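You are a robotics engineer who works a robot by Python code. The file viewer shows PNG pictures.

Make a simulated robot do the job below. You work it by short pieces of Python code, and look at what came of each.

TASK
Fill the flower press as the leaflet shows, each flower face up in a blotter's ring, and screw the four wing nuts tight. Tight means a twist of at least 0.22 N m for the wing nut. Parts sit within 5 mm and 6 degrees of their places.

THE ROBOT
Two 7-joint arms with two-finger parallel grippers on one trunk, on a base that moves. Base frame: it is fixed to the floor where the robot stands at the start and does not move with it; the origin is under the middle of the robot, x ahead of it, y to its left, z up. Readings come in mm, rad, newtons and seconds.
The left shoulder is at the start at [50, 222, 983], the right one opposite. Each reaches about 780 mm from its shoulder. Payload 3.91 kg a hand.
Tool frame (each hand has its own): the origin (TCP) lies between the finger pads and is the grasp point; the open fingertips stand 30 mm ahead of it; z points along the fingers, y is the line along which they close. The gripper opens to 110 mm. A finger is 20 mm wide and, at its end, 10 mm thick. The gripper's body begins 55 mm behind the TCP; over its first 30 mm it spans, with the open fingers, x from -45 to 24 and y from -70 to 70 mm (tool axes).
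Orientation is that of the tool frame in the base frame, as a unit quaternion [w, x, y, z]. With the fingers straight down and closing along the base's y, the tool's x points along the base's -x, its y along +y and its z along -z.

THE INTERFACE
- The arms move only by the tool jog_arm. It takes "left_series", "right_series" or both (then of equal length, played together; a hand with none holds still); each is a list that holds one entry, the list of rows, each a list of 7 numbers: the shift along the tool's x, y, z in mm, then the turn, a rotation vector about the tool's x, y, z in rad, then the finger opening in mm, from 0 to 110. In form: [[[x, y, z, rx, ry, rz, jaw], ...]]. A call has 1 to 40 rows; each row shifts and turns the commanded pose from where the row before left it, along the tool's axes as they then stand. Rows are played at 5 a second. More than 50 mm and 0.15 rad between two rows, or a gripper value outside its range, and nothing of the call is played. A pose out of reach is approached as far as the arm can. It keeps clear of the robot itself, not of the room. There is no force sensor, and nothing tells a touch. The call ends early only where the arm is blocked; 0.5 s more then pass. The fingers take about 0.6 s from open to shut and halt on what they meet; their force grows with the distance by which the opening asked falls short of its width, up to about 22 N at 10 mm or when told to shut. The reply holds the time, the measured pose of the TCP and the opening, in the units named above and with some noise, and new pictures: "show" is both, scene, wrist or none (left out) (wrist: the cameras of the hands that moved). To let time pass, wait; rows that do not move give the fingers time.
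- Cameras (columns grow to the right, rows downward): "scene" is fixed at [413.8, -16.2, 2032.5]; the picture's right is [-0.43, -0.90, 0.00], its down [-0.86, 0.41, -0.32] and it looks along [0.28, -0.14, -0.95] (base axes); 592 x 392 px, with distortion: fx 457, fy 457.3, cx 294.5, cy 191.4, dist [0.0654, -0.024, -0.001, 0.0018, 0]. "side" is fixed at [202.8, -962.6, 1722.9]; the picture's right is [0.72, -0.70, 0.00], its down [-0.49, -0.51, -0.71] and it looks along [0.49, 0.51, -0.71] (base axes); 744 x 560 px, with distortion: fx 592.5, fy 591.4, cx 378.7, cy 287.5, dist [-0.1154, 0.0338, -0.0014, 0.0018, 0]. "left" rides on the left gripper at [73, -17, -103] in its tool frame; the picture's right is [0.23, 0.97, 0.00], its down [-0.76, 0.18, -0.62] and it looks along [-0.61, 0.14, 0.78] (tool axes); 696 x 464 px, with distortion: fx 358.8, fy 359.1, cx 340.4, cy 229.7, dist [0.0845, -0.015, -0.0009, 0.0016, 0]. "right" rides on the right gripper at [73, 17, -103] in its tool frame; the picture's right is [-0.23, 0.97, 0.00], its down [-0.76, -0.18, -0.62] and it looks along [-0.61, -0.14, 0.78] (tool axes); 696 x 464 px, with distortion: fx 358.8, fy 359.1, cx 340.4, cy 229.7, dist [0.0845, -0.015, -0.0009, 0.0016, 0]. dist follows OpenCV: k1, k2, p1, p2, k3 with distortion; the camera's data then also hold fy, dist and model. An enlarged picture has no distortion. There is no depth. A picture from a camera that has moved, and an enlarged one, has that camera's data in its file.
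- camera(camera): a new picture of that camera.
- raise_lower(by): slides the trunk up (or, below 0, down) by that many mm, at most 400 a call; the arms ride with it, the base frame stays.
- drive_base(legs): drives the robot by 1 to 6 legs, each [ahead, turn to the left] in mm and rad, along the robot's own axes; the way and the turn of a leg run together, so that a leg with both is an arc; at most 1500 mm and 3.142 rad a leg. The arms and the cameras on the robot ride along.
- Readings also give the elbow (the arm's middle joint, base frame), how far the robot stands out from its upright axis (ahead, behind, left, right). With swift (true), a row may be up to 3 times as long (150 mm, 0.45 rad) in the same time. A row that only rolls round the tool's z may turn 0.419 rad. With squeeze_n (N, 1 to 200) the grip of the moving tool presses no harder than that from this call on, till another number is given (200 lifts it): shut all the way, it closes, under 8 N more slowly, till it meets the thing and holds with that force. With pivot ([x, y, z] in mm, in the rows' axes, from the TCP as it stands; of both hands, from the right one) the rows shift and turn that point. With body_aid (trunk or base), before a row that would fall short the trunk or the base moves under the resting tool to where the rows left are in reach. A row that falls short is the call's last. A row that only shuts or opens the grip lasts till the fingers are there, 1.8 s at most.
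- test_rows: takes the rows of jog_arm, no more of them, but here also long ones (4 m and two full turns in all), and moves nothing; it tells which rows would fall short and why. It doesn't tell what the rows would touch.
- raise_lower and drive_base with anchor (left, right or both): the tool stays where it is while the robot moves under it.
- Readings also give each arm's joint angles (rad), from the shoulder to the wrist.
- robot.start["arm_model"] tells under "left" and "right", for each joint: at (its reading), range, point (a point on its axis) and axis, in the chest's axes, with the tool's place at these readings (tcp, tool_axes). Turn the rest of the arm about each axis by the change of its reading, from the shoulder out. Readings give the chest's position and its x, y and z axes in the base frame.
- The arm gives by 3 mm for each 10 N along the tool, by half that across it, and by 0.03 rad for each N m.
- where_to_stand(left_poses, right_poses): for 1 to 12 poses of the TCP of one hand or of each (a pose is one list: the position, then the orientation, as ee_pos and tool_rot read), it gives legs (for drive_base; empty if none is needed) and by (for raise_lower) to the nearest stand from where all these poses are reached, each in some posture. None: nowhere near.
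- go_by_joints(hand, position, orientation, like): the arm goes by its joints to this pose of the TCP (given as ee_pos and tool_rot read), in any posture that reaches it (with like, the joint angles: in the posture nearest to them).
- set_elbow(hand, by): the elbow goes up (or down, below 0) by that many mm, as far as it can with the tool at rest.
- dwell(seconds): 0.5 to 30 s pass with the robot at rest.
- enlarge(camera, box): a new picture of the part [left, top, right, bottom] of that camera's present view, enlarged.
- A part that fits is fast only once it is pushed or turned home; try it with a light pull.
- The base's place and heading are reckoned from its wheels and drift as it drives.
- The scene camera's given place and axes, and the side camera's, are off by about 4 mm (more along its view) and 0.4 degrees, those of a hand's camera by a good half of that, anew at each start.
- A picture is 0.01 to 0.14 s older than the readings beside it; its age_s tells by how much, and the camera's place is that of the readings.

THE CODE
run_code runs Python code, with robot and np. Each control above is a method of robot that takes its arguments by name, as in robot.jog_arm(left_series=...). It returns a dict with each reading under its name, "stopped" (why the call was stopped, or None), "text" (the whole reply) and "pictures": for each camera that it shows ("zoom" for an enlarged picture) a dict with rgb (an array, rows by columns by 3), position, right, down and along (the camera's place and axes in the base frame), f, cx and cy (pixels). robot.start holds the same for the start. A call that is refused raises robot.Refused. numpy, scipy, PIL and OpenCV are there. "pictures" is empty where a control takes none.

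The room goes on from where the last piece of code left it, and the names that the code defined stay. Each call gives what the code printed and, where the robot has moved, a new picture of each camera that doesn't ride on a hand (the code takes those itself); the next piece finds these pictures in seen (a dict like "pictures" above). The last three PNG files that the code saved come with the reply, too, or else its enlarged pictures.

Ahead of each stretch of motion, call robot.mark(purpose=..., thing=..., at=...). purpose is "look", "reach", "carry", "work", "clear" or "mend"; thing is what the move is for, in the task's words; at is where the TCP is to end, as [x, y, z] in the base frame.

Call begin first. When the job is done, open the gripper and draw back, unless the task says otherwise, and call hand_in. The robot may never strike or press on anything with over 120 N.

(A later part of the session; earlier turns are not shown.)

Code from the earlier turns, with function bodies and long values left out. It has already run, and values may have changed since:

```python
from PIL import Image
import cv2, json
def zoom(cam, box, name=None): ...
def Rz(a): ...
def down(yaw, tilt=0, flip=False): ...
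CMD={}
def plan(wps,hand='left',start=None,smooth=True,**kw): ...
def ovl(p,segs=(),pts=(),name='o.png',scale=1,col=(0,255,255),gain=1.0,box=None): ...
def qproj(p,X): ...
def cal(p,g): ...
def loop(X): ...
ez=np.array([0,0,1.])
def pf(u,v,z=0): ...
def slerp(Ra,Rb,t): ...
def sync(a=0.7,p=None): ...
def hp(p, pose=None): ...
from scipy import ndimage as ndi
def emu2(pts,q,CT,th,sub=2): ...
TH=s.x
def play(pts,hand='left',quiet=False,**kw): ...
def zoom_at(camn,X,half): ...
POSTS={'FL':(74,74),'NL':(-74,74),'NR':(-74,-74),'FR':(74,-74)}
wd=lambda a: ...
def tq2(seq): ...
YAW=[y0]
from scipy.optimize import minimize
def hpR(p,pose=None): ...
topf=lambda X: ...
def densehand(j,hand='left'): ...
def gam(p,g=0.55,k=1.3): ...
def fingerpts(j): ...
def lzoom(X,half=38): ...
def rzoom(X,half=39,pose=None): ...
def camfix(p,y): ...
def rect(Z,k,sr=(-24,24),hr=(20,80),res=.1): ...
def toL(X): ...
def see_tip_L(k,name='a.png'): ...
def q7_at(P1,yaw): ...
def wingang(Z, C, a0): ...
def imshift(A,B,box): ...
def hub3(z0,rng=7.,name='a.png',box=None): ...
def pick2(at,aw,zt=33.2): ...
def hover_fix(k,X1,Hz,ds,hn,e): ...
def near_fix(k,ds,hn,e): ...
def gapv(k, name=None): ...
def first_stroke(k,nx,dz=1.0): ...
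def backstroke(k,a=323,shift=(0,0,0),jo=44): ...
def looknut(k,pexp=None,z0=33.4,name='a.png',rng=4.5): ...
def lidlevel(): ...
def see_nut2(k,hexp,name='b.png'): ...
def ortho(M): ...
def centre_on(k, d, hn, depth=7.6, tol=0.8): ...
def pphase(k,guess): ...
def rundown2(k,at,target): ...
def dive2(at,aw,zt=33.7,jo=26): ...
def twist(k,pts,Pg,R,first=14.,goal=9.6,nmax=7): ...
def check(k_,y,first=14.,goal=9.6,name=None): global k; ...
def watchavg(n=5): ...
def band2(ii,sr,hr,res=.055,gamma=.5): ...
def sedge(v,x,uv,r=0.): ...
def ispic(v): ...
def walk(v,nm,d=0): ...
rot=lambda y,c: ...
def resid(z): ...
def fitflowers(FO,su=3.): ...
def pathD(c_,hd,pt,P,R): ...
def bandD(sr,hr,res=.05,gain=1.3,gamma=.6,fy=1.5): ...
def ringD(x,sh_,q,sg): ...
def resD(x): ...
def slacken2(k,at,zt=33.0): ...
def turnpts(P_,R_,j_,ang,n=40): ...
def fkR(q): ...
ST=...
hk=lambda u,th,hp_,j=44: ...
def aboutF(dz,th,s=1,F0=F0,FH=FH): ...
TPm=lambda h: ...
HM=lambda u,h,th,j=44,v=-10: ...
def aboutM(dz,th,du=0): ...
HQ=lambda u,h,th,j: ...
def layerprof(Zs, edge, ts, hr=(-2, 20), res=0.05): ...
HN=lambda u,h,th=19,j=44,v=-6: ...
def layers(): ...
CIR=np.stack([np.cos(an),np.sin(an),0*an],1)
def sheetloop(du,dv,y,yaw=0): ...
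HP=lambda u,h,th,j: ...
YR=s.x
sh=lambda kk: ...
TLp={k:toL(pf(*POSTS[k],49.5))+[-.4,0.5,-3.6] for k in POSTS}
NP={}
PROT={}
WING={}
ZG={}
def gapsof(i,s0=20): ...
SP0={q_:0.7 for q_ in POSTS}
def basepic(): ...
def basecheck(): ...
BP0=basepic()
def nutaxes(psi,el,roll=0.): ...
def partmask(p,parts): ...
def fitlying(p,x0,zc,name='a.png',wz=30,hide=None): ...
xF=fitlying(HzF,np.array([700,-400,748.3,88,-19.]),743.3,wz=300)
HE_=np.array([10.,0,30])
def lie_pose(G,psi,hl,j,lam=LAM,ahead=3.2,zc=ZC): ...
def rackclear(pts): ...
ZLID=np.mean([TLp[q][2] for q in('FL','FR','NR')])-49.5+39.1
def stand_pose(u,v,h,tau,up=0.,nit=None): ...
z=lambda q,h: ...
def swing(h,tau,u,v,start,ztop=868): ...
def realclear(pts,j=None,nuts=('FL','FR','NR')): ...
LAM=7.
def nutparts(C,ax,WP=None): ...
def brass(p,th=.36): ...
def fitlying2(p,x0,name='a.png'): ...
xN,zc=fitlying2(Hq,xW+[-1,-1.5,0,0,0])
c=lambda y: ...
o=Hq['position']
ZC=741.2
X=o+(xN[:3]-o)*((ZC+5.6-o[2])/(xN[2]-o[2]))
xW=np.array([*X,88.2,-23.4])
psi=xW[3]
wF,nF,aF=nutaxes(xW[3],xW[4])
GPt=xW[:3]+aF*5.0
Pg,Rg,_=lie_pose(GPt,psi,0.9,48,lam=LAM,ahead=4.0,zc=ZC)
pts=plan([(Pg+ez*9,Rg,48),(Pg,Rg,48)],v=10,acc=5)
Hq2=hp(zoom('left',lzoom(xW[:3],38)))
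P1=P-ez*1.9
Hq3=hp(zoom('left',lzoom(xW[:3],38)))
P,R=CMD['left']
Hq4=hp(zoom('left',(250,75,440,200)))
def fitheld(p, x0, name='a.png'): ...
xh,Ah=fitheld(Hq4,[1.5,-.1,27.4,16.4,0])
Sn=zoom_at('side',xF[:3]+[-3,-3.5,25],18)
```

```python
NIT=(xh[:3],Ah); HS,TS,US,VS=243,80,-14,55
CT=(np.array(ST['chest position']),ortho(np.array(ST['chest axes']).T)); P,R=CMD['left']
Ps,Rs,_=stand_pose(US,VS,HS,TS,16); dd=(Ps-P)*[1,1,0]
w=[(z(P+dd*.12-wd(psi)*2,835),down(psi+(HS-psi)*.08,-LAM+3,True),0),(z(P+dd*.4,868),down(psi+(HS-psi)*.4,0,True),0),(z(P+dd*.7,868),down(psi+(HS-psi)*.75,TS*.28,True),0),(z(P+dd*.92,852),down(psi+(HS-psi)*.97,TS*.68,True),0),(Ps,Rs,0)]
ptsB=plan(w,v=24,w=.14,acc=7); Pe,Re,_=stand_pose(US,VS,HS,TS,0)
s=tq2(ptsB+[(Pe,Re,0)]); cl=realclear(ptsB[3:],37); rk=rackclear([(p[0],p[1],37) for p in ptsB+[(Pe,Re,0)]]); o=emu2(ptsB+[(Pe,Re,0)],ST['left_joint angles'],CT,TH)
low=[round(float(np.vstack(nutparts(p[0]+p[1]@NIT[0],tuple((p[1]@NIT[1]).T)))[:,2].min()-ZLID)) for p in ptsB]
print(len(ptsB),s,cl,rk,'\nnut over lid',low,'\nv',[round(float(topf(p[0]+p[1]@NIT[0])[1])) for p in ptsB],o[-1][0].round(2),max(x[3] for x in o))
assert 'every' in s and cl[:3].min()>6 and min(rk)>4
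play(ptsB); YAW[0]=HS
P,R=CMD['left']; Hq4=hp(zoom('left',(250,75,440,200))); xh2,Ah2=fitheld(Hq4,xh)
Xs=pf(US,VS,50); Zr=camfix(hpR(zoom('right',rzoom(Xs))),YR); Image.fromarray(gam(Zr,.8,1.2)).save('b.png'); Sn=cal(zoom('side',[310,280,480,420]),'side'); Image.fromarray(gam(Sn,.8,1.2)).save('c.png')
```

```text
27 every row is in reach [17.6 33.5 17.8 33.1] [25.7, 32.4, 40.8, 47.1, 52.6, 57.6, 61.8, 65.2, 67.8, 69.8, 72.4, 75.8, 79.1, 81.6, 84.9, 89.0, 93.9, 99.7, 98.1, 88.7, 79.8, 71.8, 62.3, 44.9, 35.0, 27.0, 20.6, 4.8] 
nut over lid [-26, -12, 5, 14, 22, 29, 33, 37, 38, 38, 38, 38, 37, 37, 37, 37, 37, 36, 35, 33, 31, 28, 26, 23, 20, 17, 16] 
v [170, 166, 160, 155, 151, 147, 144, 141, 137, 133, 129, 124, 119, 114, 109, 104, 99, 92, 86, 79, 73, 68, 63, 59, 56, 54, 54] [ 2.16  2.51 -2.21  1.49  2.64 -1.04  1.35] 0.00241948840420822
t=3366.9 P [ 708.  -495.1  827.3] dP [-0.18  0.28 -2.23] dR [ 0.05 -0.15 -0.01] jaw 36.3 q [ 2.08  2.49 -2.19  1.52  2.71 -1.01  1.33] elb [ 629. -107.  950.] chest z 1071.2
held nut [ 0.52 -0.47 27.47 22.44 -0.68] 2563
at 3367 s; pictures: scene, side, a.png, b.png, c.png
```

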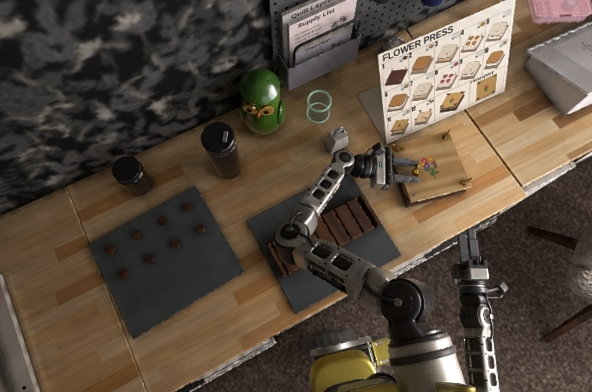

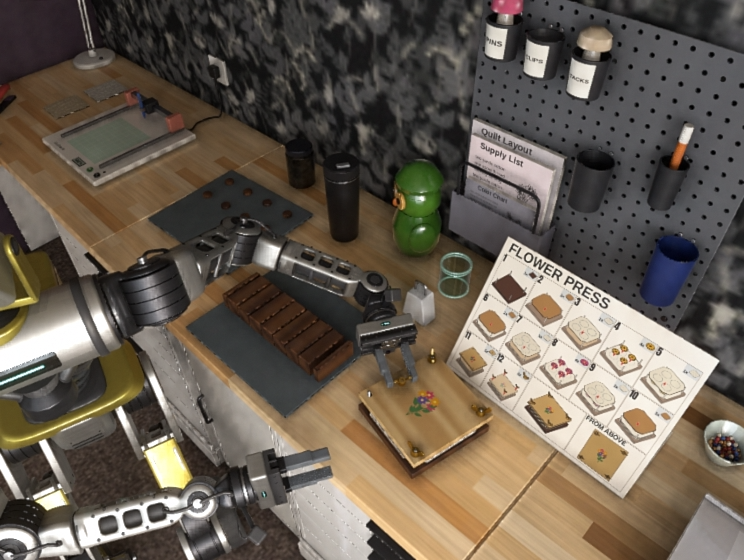

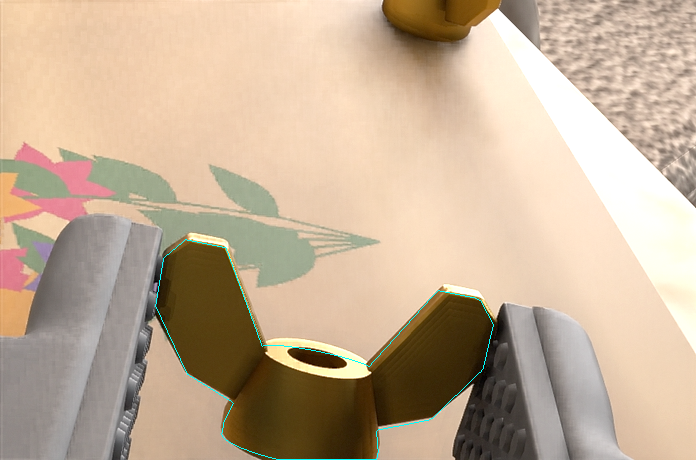

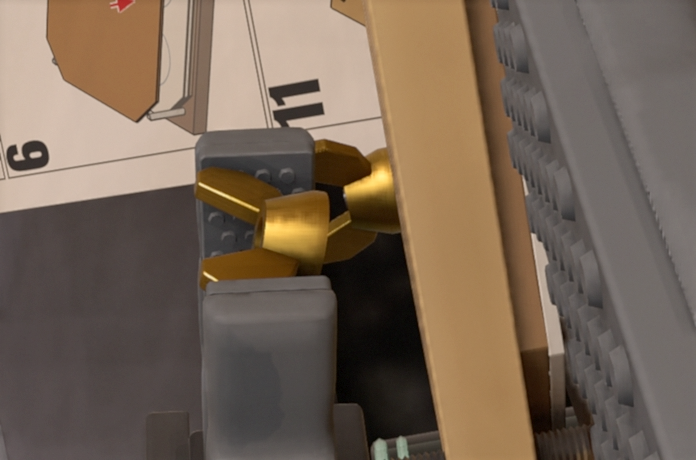

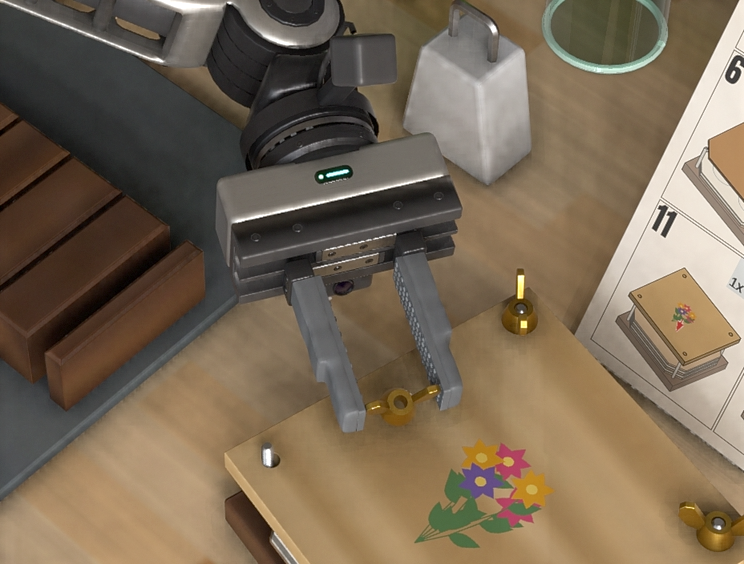

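```python
POSTS['T']=(US,VS)
try:
    def nutgap(name='a.png'):
        Zr=camfix(hpR(zoom('right',rzoom(pf(US,VS,50)))),YR); im,ss,hs=rect(Zr,'T',(-26,26),(30,80),res=.06); o=np.ascontiguousarray(np.clip(255*(im/255.)**.7,0,255).astype(np.uint8))
        for h in range(32,80,2): r_=int(round((80-h)/.06)); cv2.line(o,(o.shape[1]-14,r_),(o.shape[1],r_),(0,255,255),1); cv2.putText(o,str(h),(o.shape[1]-38,r_+4),0,.4,(0,255,255),1)
        Image.fromarray(o).save(name); return im,ss,hs
    im,ss,hs=nutgap()
finally: del POSTS['T']
P,R=CMD['left']; print('by the model the nut is over the lid by',np.vstack(nutparts(P+R@NIT[0],tuple((R@NIT[1]).T)))[:,2].min()-ZLID)
```

```text
by the model the nut is over the lid by 16.0
at 3367 s; pictures: a.png
```

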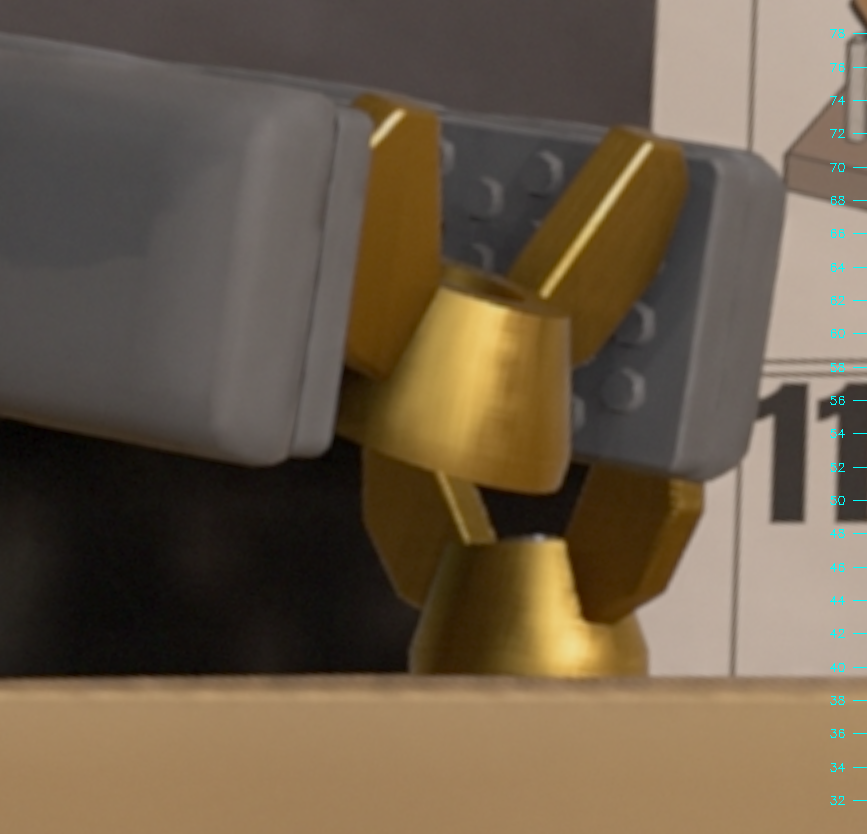

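```python
P,R=CMD['left']; Pe,Re,_=stand_pose(US,VS,HS,77,16-11.0)
print(rackclear([(Pe-ez*4.8,Re,46)]),realclear([(Pe-ez*4.8,Re,46)]))
play(plan([(Pe,Re,0)],v=4,acc=2.5,w=.03))
POSTS['T']=(US,VS)
try: im,ss,hs=nutgap()
finally: del POSTS['T']
Sn=cal(zoom('side',[310,280,480,420]),'side'); Image.fromarray(gam(Sn,.8,1.2)).save('c.png')
```

```text
[12.4] [15.3 27.4  2.  24.2]
t=3368.1 P [ 708.4 -495.3  818.8] dP [ 0.55  0.71 -1.28] dR [ 0.12  0.04 -0.11] jaw 36.3 q [ 2.06  2.47 -2.21  1.52  2.69 -0.98  1.35] elb [ 633. -110.  956.] chest z 1071.2
at 3368 s; pictures: scene, side, a.png, c.png
```

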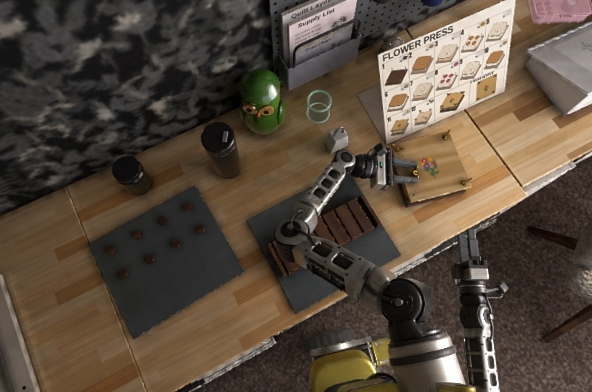

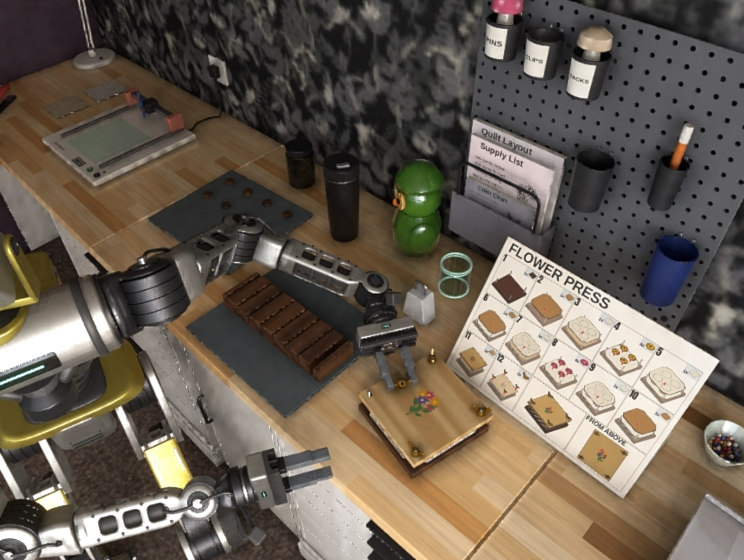

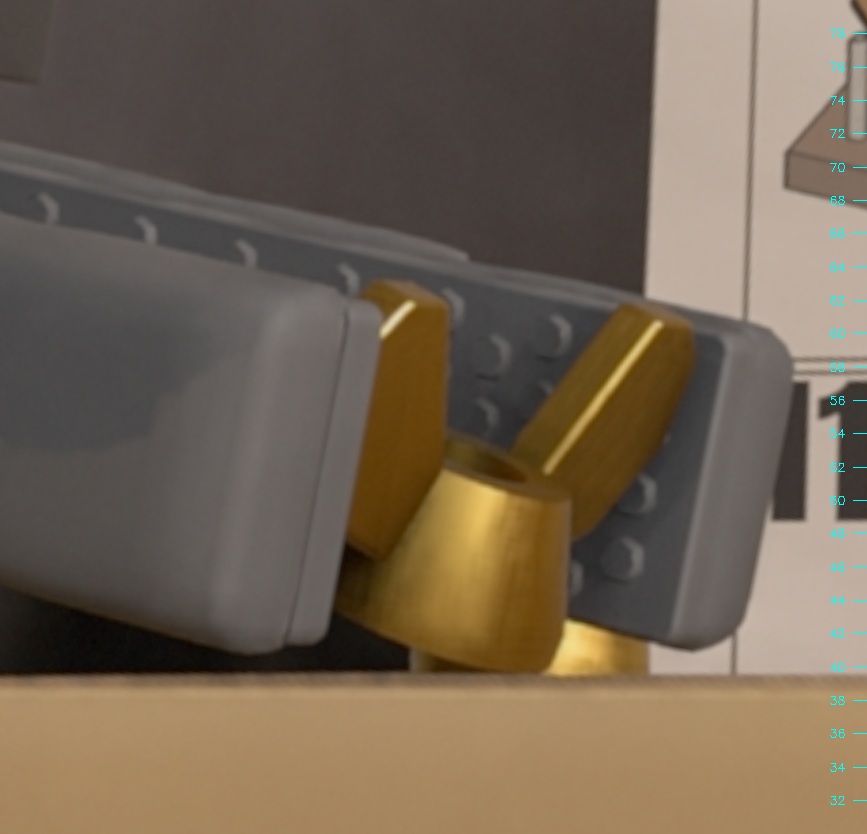

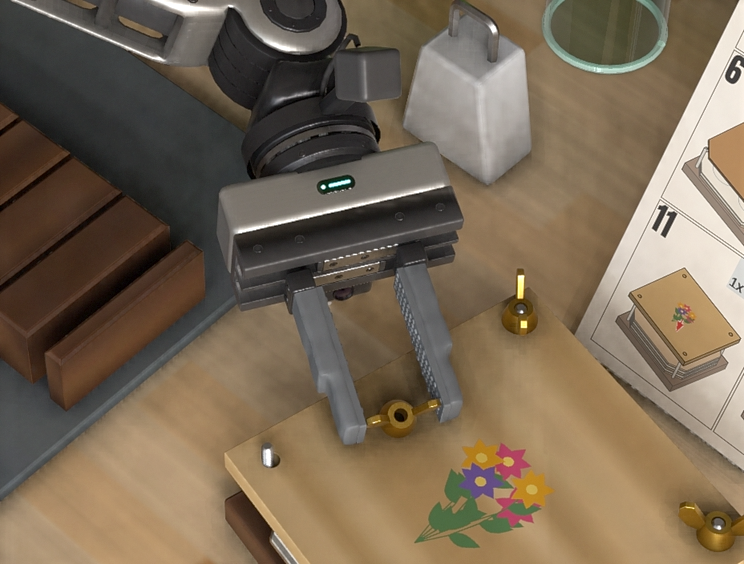

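```python
P,R=CMD['left']; P1=P-ez*.6
play([(P1,R,0),(P1,R,0),(P1,R,45),(P1,R,45)],squeeze_n=200)
POSTS['T']=(US,VS)
try: im,ss,hs=nutgap()
finally: del POSTS['T']
Sn=cal(zoom('side',[370,350,440,403]),'side'); Image.fromarray(gam(Sn,.8,1.2)).save('c.png')
P,R=CMD['left']; Hq5=hp(zoom('left',(250,85,440,210))); Image.fromarray(gam(Hq5,.9,1.)).save('b.png')
```

```text
t=3369.2 P [ 708.5 -495.9  818.3] dP [ 0.65  0.11 -1.18] dR [ 0.09 -0.09 -0.01] jaw 45.1 q [ 2.06  2.47 -2.21  1.52  2.69 -0.98  1.35] elb [ 634. -108.  957.] chest z 1071.2
at 3369 s; pictures: scene, side, a.png, c.png, b.png
```

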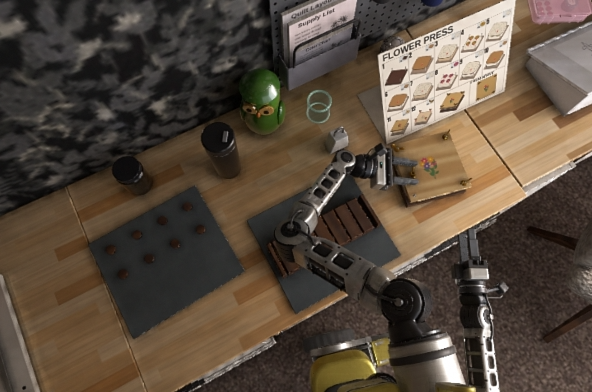

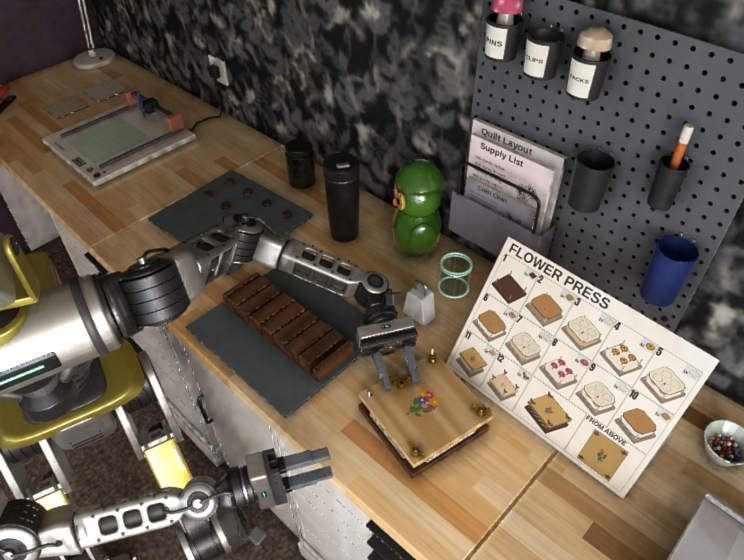

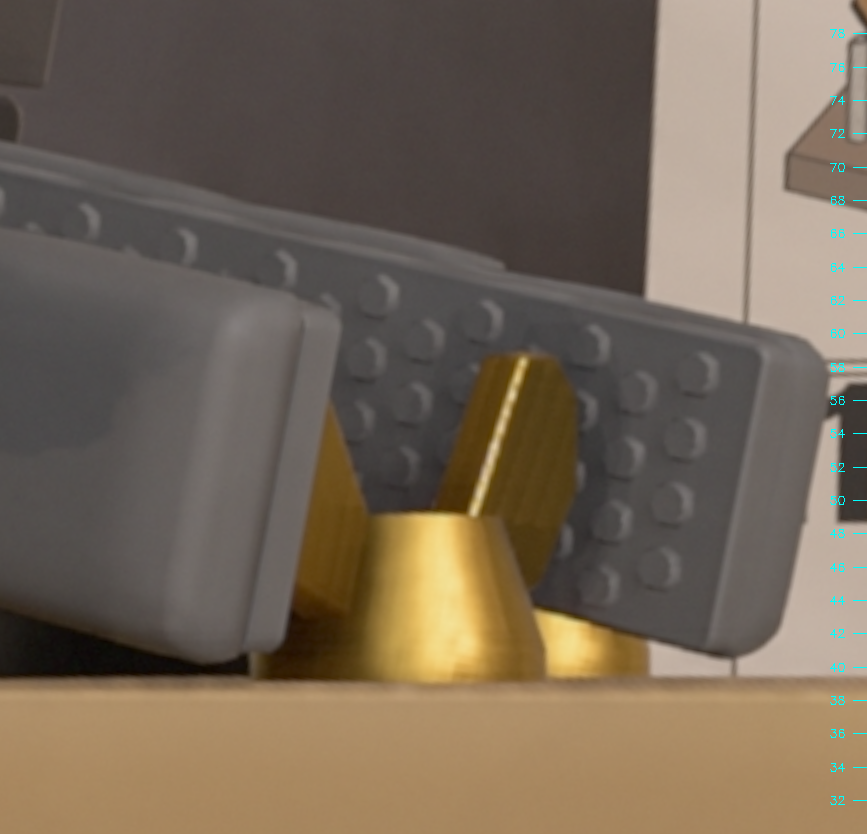

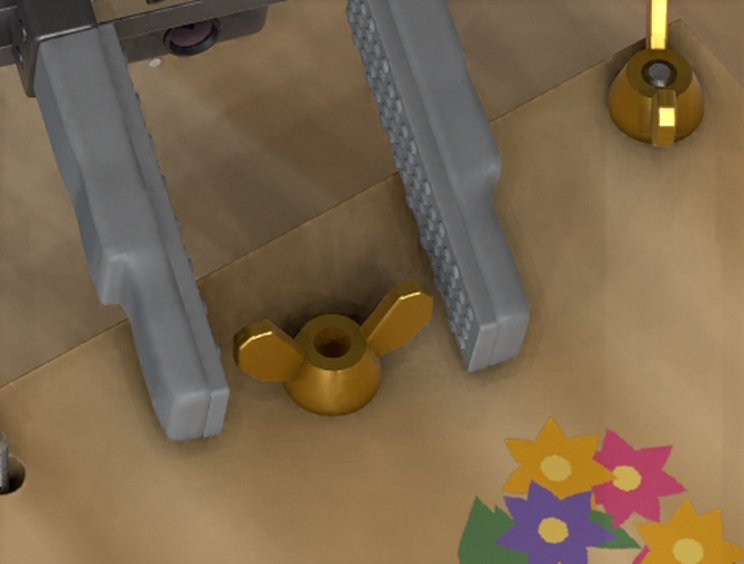

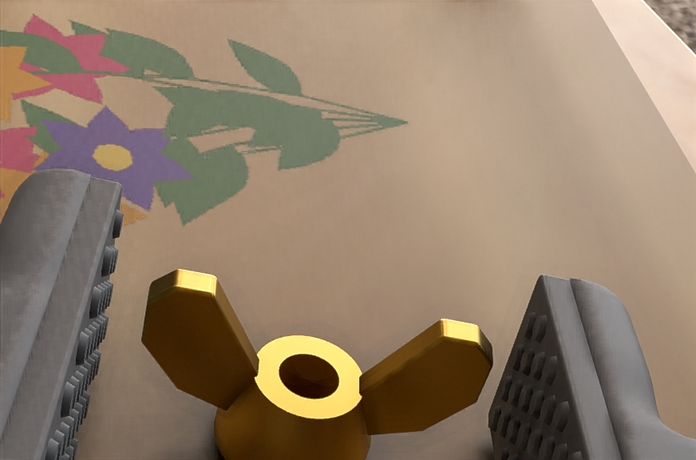

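```python
import datetime
P,R=CMD['left']; HUB=np.array([699.,-514,807]); CT=(np.array(ST['chest position']),ortho(np.array(ST['chest axes']).T))
z=lambda q,h:np.array([q[0],q[1],h]); Ph=HUB+ez*64; dd=Ph-P
w=[(P+ez*24,R,45),(z(P+dd*.15,P[2]+44),down(238,58,True),40),(z(P+dd*.55,P[2]+58),down(212,24,True),28),(z(P+dd*.9,P[2]+56),down(172,4,True),18),(Ph,down(153,0,True),16)]
pts=plan(w,v=28,w=.14,acc=8); s=tq2(pts); cl=realclear(pts[2:]); rk=rackclear(pts); o=emu2(pts,ST['left_joint angles'],CT,TH)
def nutclear(pts):
    out=[]
    for P_,R_,j_ in pts:
        X=P_+np.vstack([fingerpts(j_),densehand(j_)])@R_.T-ez*4.8
        out.append(round(float(np.hypot(np.maximum(np.linalg.norm((X-HUB)[:,:2],axis=1)-19.5,0),np.maximum(X[:,2]-HUB[2]-11.5,0)).min()),1))
    return out
print(len(pts),s,cl,min(rk),nutclear(pts),o[-1][0].round(2),max(x[3] for x in o),[round(x[0][6],2) for x in o],[round(x[0][5],2) for x in o])
```

```text
20 every row is in reach [25.6 40.  37.1 72.6] 24.1 [2.7, 4.4, 10.7, 14.2, 15.8, 17.2, 18.7, 20.1, 21.2, 21.8, 21.5, 21.1, 20.7, 20.5, 20.5, 20.5, 19.7, 18.3, 17.2, 16.7] [ 1.24  1.95 -1.4   1.8   1.66 -1.41  1.16] 0.0006466009560034512 [np.float64(1.4), np.float64(1.45), np.float64(1.53), np.float64(1.62), np.float64(1.7), np.float64(1.73), np.float64(1.76), np.float64(1.78), np.float64(1.81), np.float64(1.83), np.float64(1.79), np.float64(1.72), np.float64(1.65), np.float64(1.58), np.float64(1.51), np.float64(1.45), np.float64(1.35), np.float64(1.26), np.float64(1.2), np.float64(1.16)] [np.float64(-0.98), np.float64(-0.98), np.float64(-0.96), np.float64(-0.94), np.float64(-0.95), np.float64(-0.99), np.float64(-1.05), np.float64(-1.11), np.float64(-1.18), np.float64(-1.25), np.float64(-1.3), np.float64(-1.34), np.float64(-1.37), np.float64(-1.4), np.float64(-1.42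), np.float64(-1.44), np.float64(-1.44), np.float64(-1.43), np.float64(-1.42), np.float64(-1.41)]
at 3369 s; pictures: scene, side
```

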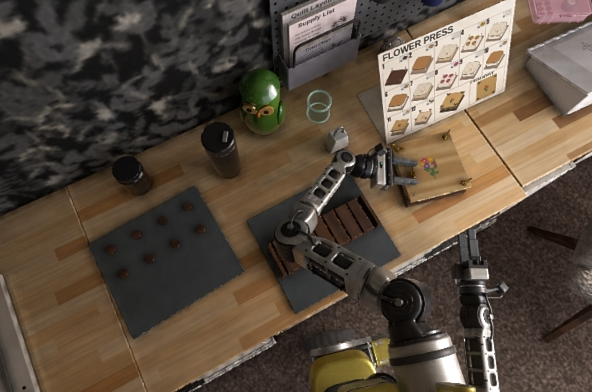

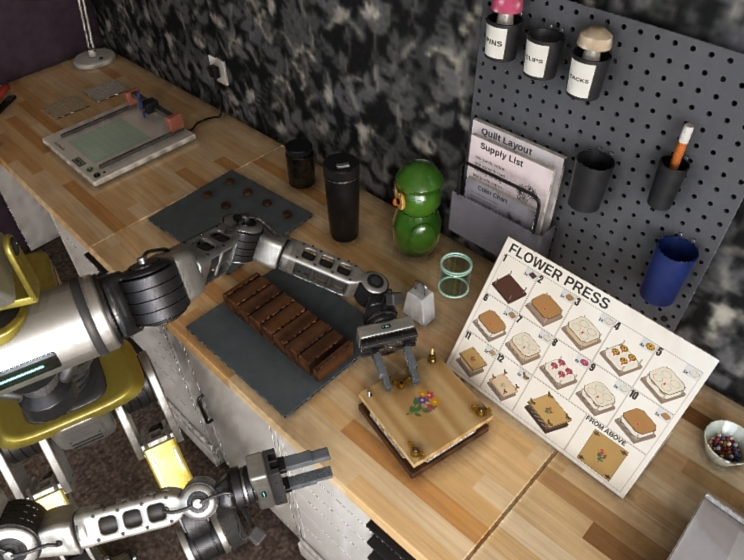

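```python
robot.mark(purpose='mend',thing='wing nut',at=[float(v) for v in HUB+ez*33])
play(pts); YAW[0]=153; sync()
at,Z,q1,e1=hub3(63.,rng=9.); P,R=CMD['left']; aw=wingang(Z,P+R@at,153.); print(aw,ST['left_joint angles'])
```

```text
t=3373.6 P [ 698.8 -514.2  868.9] dP [-0.2 -0.2 -2.1] dR [ 0.11 -0.03  0.18] jaw 15.3 q [ 1.13  1.96 -1.34  1.79  1.69 -1.36  1.16] elb [ 694. -233. 1115.] chest z 1073.2
sync [ 0.12  0.07 -1.99] [ 0.19 -0.06  0.01]
hub in tool [-0.15  0.86 62.96] q 1.75 1.0 rim 6.25 0.013 at [ 699.7 -513.1  806.6]
154.92974906270769 [1.134, 1.957, -1.344, 1.791, 1.689, -1.365, 1.155]
at 3374 s; pictures: scene, side, a.png
```

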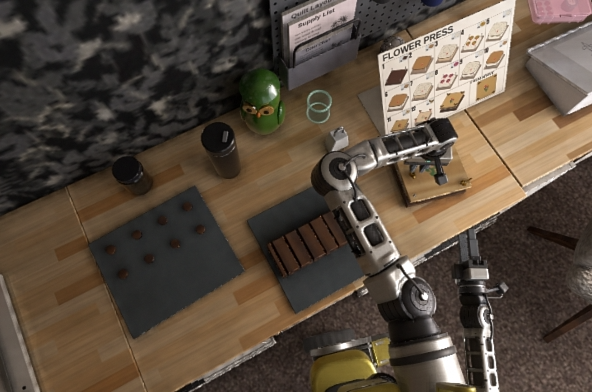

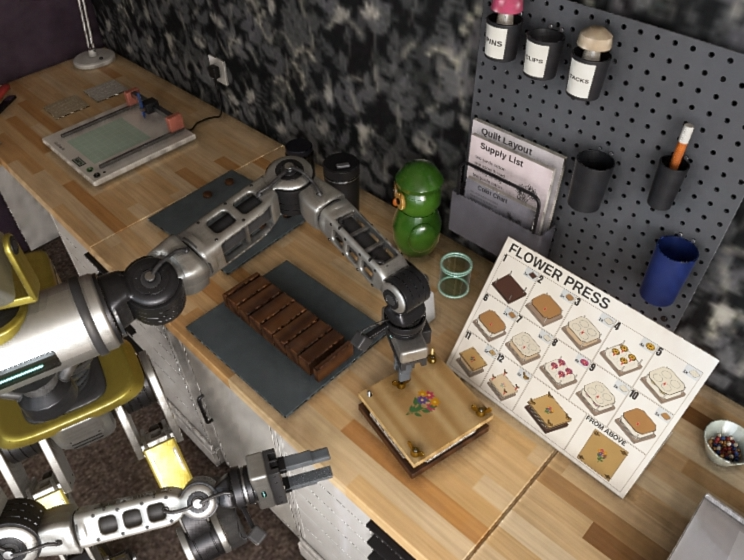

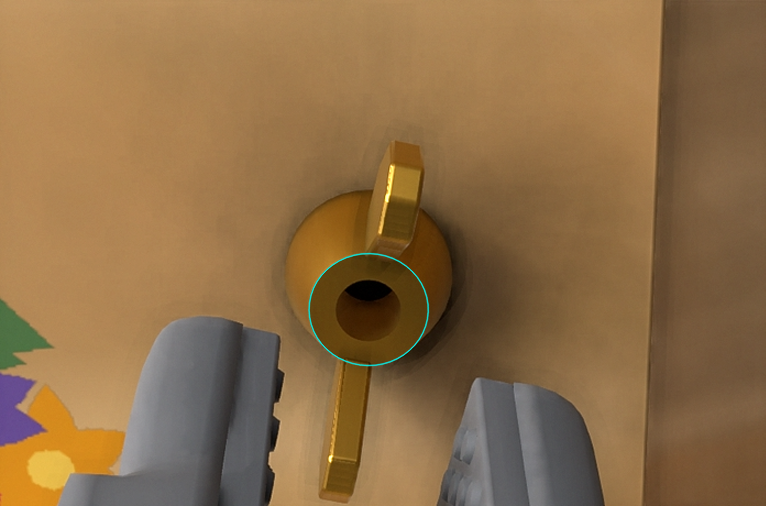

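```python
NT=pick2(at,aw); print(CMD['left'][0])
k='NL'; print(TLp[k]); TLp[k]=toL(pf(*POSTS[k],49.5))+sh(k)+[-.5,.5,-2.3]; print(TLp[k])
q=q7_at(TLp[k]+ez*40,225); yaw=float(225+np.degrees(2.72-q[6])); print(q.round(2),yaw)
P,R=CMD['left']; Ph=TLp[k]+ez*(43.6+23); R1=down(yaw,0,True); dd=Ph-P
wps=[(P+ez*16,R,0),(z(P+dd*.2,Ph[2]-3),slerp(R,R1,.25),0),(z(P+dd*.65,Ph[2]+1),slerp(R,R1,.7),0),(Ph,R1,0)]
pts=plan(wps,v=22,acc=7); s=tq2(pts); print(len(pts),s); assert 'every' in s
robot.mark(purpose='mend',thing='wing nut',at=[float(v) for v in TLp[k]+ez*35])
play(pts); YAW[0]=yaw; sync(0.5); SP0['NL']=0.9
X1,Hz=see_tip_L(k); ds,hn,e=see_nut2(k,71.5)
ovl(Hz,loop(X1+CIR*2),name='c.png',gain=1.3,box=(240,260,380,380),scale=5)
```

```text
hub in tool [ 0.99  0.24 32.33] q 1.82 1.0 rim 6.29 0.021 at [ 698.9 -512.4  807.5]
opening 2.5 nut in tool about [ 0.  -0.1 33.2]
[ 698.95 -512.29  840.72]
[ 640.88 -485.41  806.57]
[ 642.2  -484.87  807.87]
[ 1.05  2.03 -1.37  2.06  1.65 -1.23  2.61] 231.3955228911342
13 every row is in reach
t=3379.0 P [ 642.7 -484.7  873.5] dP [ 0.5   0.17 -0.97] dR [-0.11 -0.31  0.3 ] jaw 2.5 q [ 1.09  2.06 -1.31  2.07  1.68 -1.32  2.71] elb [ 691. -205. 1135.] chest z 1072.5
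sync [ 0.34 -0.17 -0.7 ] [-0.16 -0.26  0.27]
tip [ 642.01 -484.56  807.87] in tool [-0.06  0.7  66.25]
NL post [ 0.64 -0.03  0.09] off post sideways 0.89 base above tip 22.08
at 3379 s; pictures: scene, side, a.png, b.png, c.png
```

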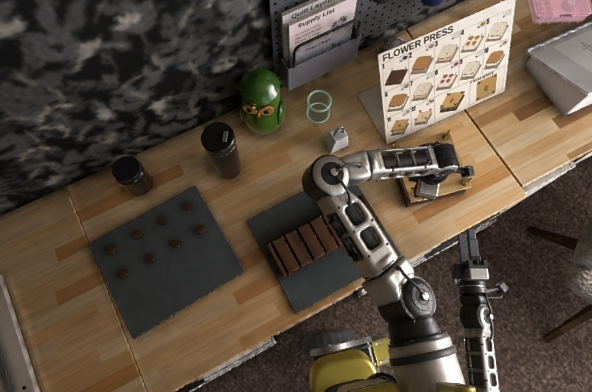

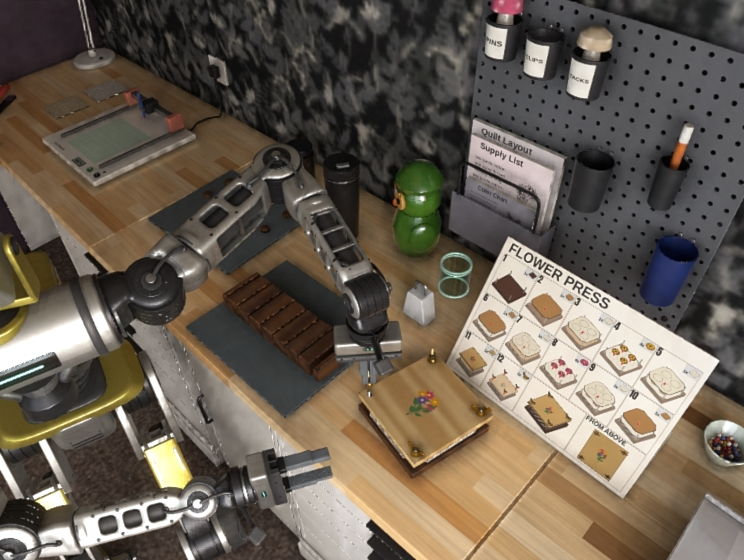

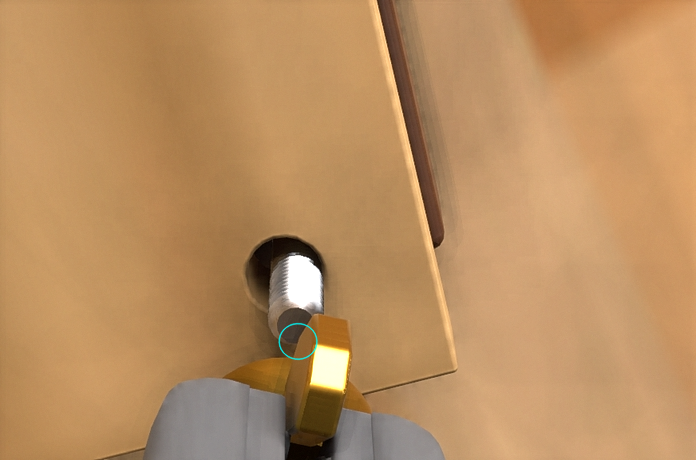

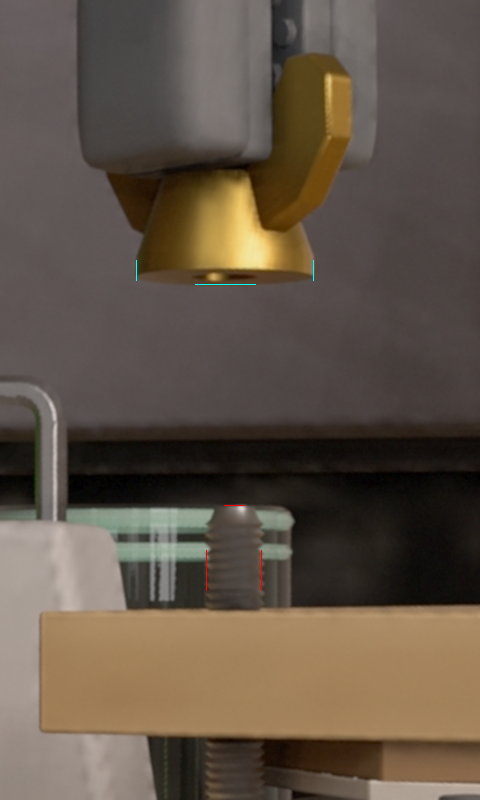

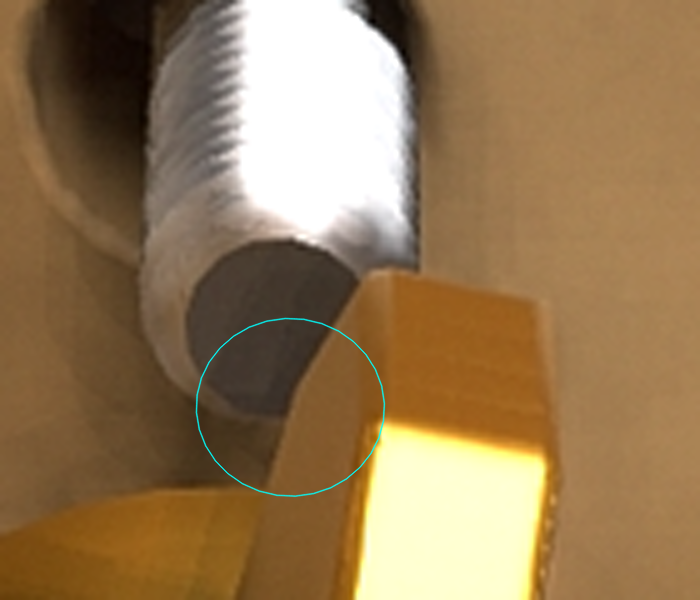

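```python
def rayz(p,u,v,zz):
    d_=np.array(p['along'])+np.array(p['right'])*(u-p['cx'])/p['f']+np.array(p['down'])*(v-p['cy'])/p['f']; o_=np.array(p['position']); return o_+d_*(zz-o_[2])/d_[2]
X1=rayz(Hz,296.4,325.8,807.87); print(X1,qproj(Hz,X1[None])); ovl(Hz,loop(X1+CIR*2),name='c.png',gain=1.3,box=(240,260,380,380),scale=5)
d,NTx=hover_fix(k,X1,Hz,ds,hn,e); assert np.linalg.norm(d)<4
P,R=CMD['left']; gap=hn-49.5
play(plan([(P+d*.9-ez*gap*.45,R,0),(P+d-ez*(gap-2.4),R,0)],v=9,acc=4))
ds,hn,e=see_nut2(k,51.9); d,NTx=near_fix(k,ds,hn,e)
```

```text
[ 641.38 -486.16  807.87] [[296.4 325.8]]
tip in tool [ 1.82  0.14 65.68] move [-1.28 -1.22  0.  ] nut x in tool 0.06 edge offset [-0.08  1.58  0.  ]
t=3380.1 P [ 641.6 -485.7  853.7] dP [ 0.51  0.47 -0.74] dR [-0.07 -0.07  0.01] jaw 2.5 q [ 1.06  2.03 -1.35  2.06  1.65 -1.25  2.73] elb [ 691. -215. 1132.] chest z 1072.5
NL post [0.67 0.11 0.08] off post sideways -0.0 base above tip 3.61
tip in tool [-0.4  -0.18 47.21] move [0.13 0.04 0.  ] nut x in tool -0.29
at 3380 s; pictures: scene, side, c.png, b.png, a.png
```

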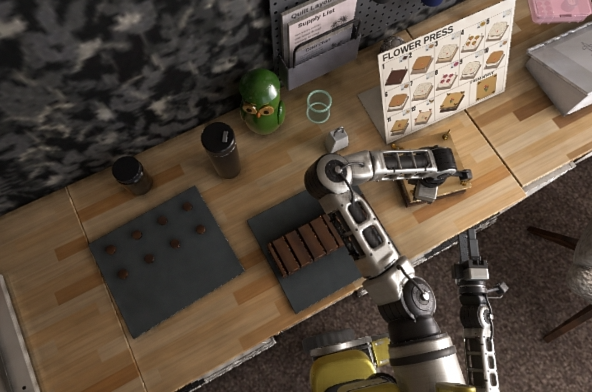

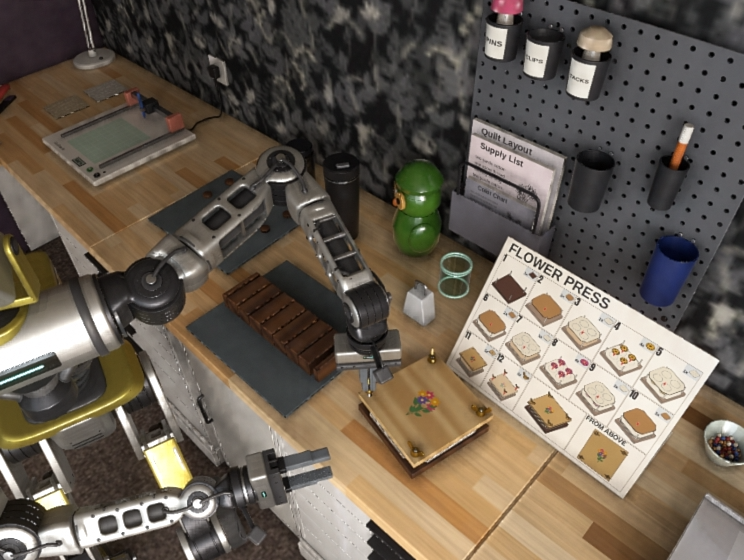

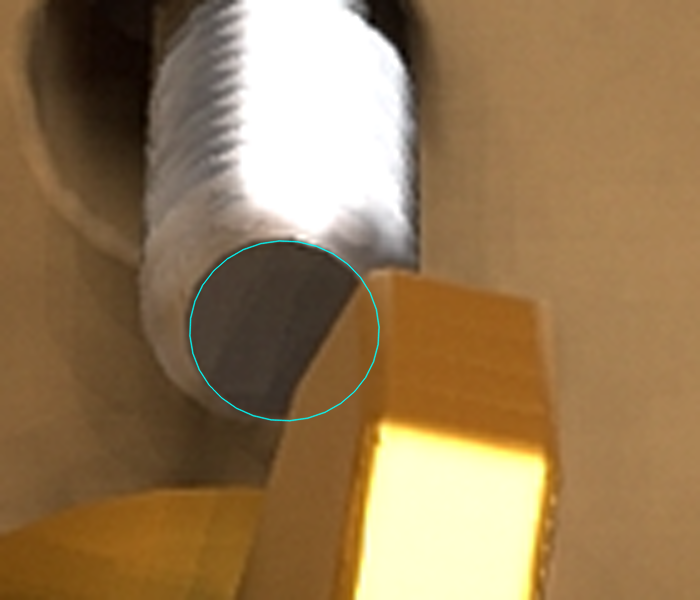

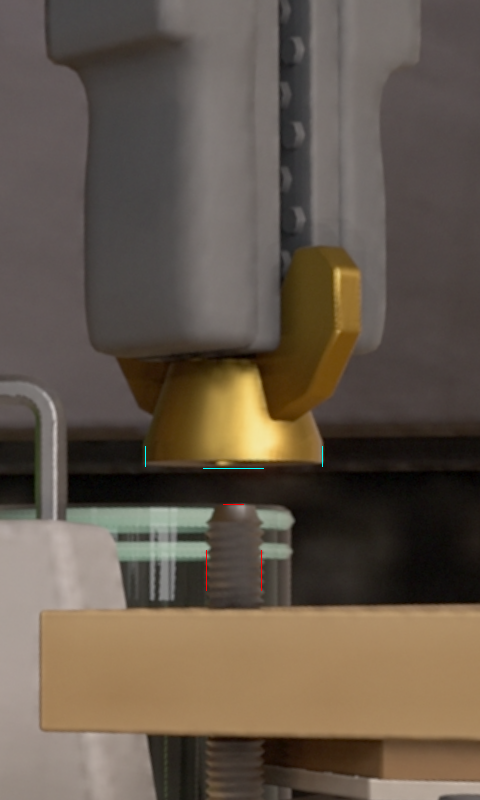

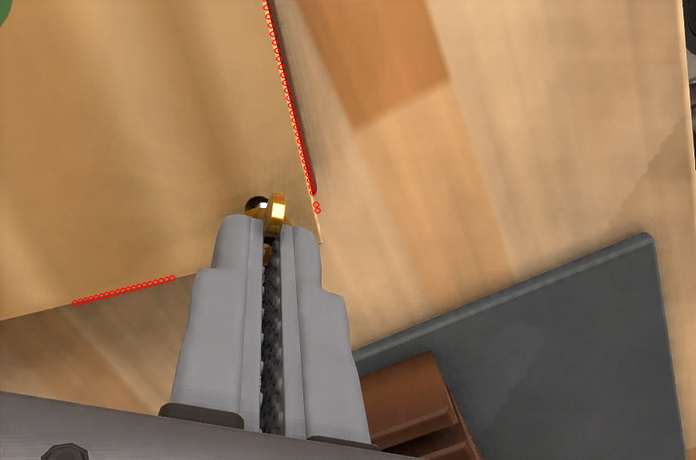

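```python
def basepic(): return zoom('side',[395,455,455,500])['rgb']
def basecheck(): s=imshift(BP0,basepic(),(215,262,420,400)); print('base shift px',s); return s
BP0=basepic(); centre_on(k,d,hn); basecheck()
first_stroke(k,-0.1); gapv(k,'b.png'); basecheck()
PROT[k]=-2.8; P,R=CMD['left']
backstroke(k,shift=(NP[k]-P)*[1,1,0]+ez*.6); at,m=looknut(k); gapv(k); print('phase',(WING[k]+360*m['h'])%180, pphase(k,m['h'])); basecheck()
```

```text
t=3381.4 P [ 641.5 -485.2  843.9] dP [0.32 0.95 0.67] dR [-0.07 -0.07  0.01] jaw 2.5 q [ 1.05  2.02 -1.38  2.06  1.63 -1.22  2.73] elb [ 692. -218. 1132.] chest z 1072.6
NL edges [(46.82, 9), (42.94, 24), (39.04, 33), (38.67, 30)]
base shift px (np.int64(-3), np.int64(-2), 0.9)
t=3385.0 P [ 640.6 -485.7  843.8] dP [-0.63  0.54  1.57] dR [ 0.09 -0.03  0.17] jaw 2.5 q [ 1.11  2.01 -1.42  2.05  1.62 -1.25 -2.82] elb [ 695. -214. 1122.] chest z 1072.1
turned 318.04887207712
NL edges [(42.08, 17), (39.09, 29), (38.73, 31), (38.22, 8)]
base shift px (np.int64(-3), np.int64(-2), 0.92)
3389.0 NL hub [-1.2 -0.2 31.5] 1.55 tip out -2.872 0.017 [6.34, 2.02] [0.012, 0.022] wings -86.5 exp -86.7 q7 2.822
NL edges [(42.13, 17), (39.96, 4), (39.11, 27), (38.77, 29)]
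phase 139.60089399221147 -2.890891372200587
base shift px (np.int64(-3), np.int64(-2), 0.93)
at 3389 s; pictures: scene, side, c.png, b.png, a.png
```

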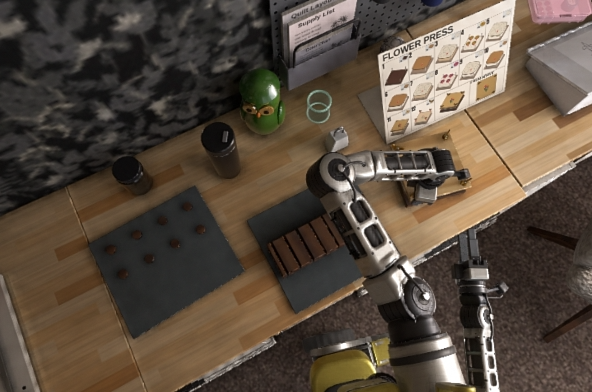

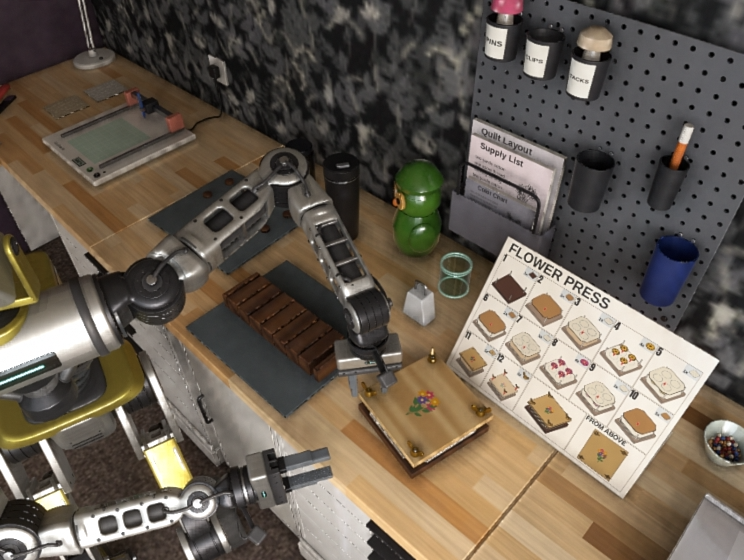

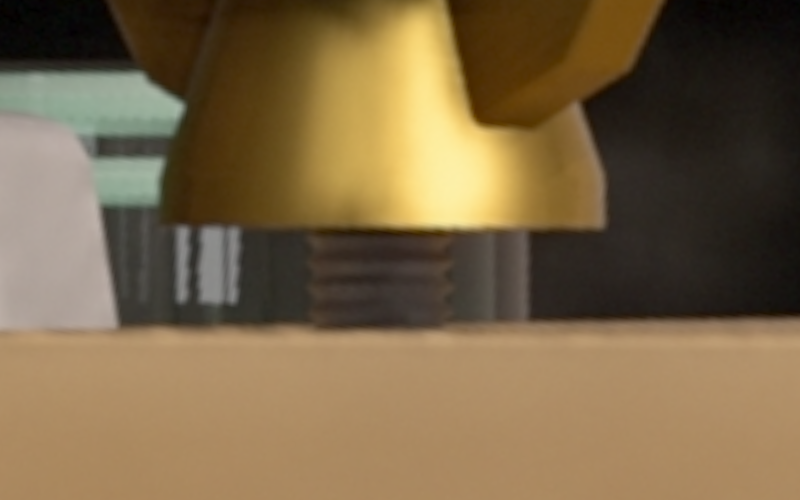

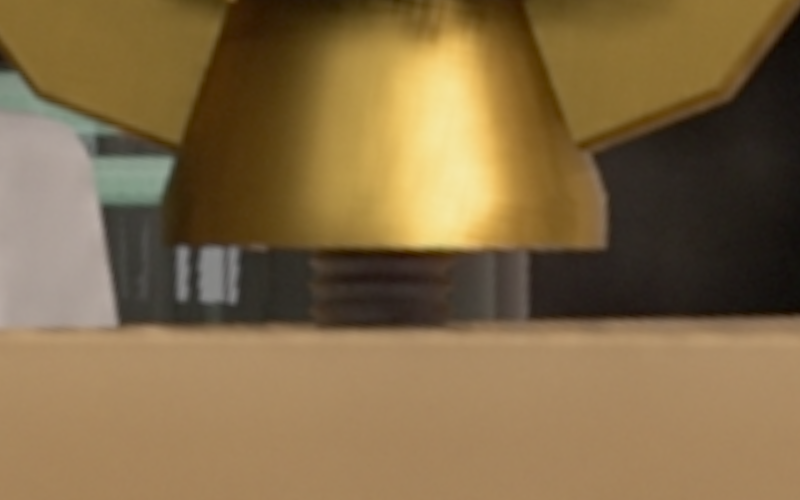

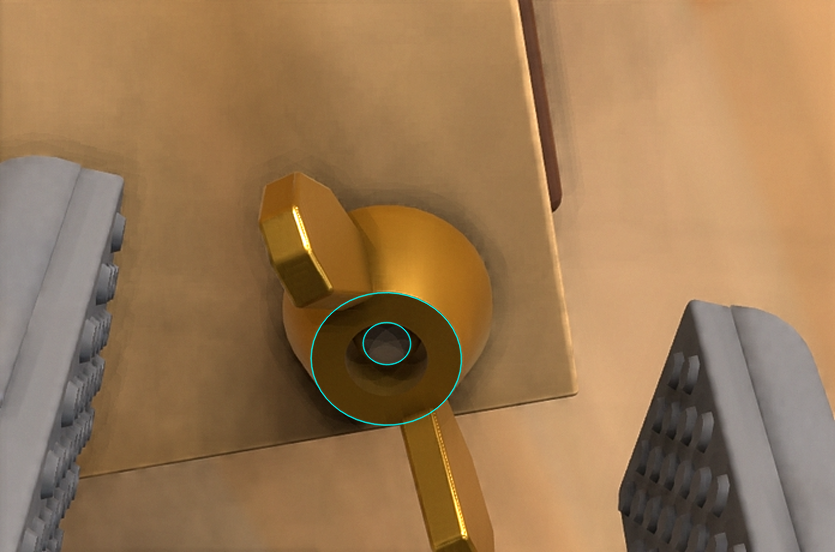

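```python
PROT[k]=pphase(k,m['h']); print(PROT)
robot.mark(purpose='mend',thing='wing nut',at=[float(v) for v in CMD['left'][0]-ez*3])
rundown2(k,at,0.118); gapv(k,'b.png'); basecheck(); print(PROT,WING,YAW,CMD['left'][0],ZG,NP); print(lidlevel())
for q_ in ('FL','FR','NR'): gapv(q_)
```

```text
{'FL': 0.4, 'FR': 0.7, 'NR': 0.6078982784827789, 'NL': -2.890891372200587}
   3393.1 NL turned 37 + 323 tip out -1.89 opening 2.6 dP [-0.6 -0.3 -1.3] q7 -2.822
3397.4 NL hub [-0.8 -0.5 33.2] 1.64 tip out -1.866 0.024 [6.26, 2.04] [0.011, 0.01] wings -87.3 exp -86.7 q7 2.817
   by phase -1.889
NL edges [(41.37, 15), (40.06, 4), (39.01, 31), (38.48, 8)]
   3401.7 NL turned 36 + 323 tip out -0.89 opening 2.3 dP [-0.8 -1.2 -3.1] q7 -2.82
3405.9 NL hub [-0.5 -0.7 33. ] 1.79 tip out -0.872 0.014 [6.27, 2.06] [0.011, 0.005] wings -87.4 exp -86.7 q7 2.817
   by phase -0.888
NL edges [(40.97, 3), (40.01, 13), (39.01, 23), (38.59, 28)]
   3410.2 NL turned 36 + 323 tip out 0.11 opening 2.7 dP [-0.8  0.9 -2. ] q7 -2.82
NL edges [(43.14, 3), (41.16, 6), (40.52, 3), (38.86, 42)]
base shift px (np.int64(-4), np.int64(-3), 0.91)
{'FL': 0.4, 'FR': 0.7, 'NR': 0.6078982784827789, 'NL': 0.10959263662773833} {'FL': 45.799999999999955, 'FR': -55.19999999999996, 'NR': -88.04338025380034, 'NL': -86.6533491859858} [-86.6533491859858] [ 641.93 -485.37  842.76] {'FL': np.float64(841.7277497211845), 'FR': np.float64(841.2041309519773), 'NR': np.float64(840.6344568338269), 'NL': np.float64(844.1895903189055)} {'FL': array([ 788.47, -511.03,    0.  ]), 'FR': array([ 761.79, -657.1 ,    0.  ]), 'NR': array([ 617.02, -630.89,    0.  ]), 'NL': array([ 642.84, -485.35,    0.  ])}
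{'NL': (26.66, [0.08, -0.22]), 'NR': (26.88, [-0.32, -0.44])}
FL edges [(42.76, 20), (39.75, 10), (39.09, 8), (37.76, 13)]
FR edges [(46.33, 12), (38.89, 22), (37.76, 35), (36.93, 7)]
NR edges [(43.33, 10), (42.91, 16), (40.03, 8), (38.72, 55)]
at 3411 s; pictures: scene, side, a.png, b.png
```

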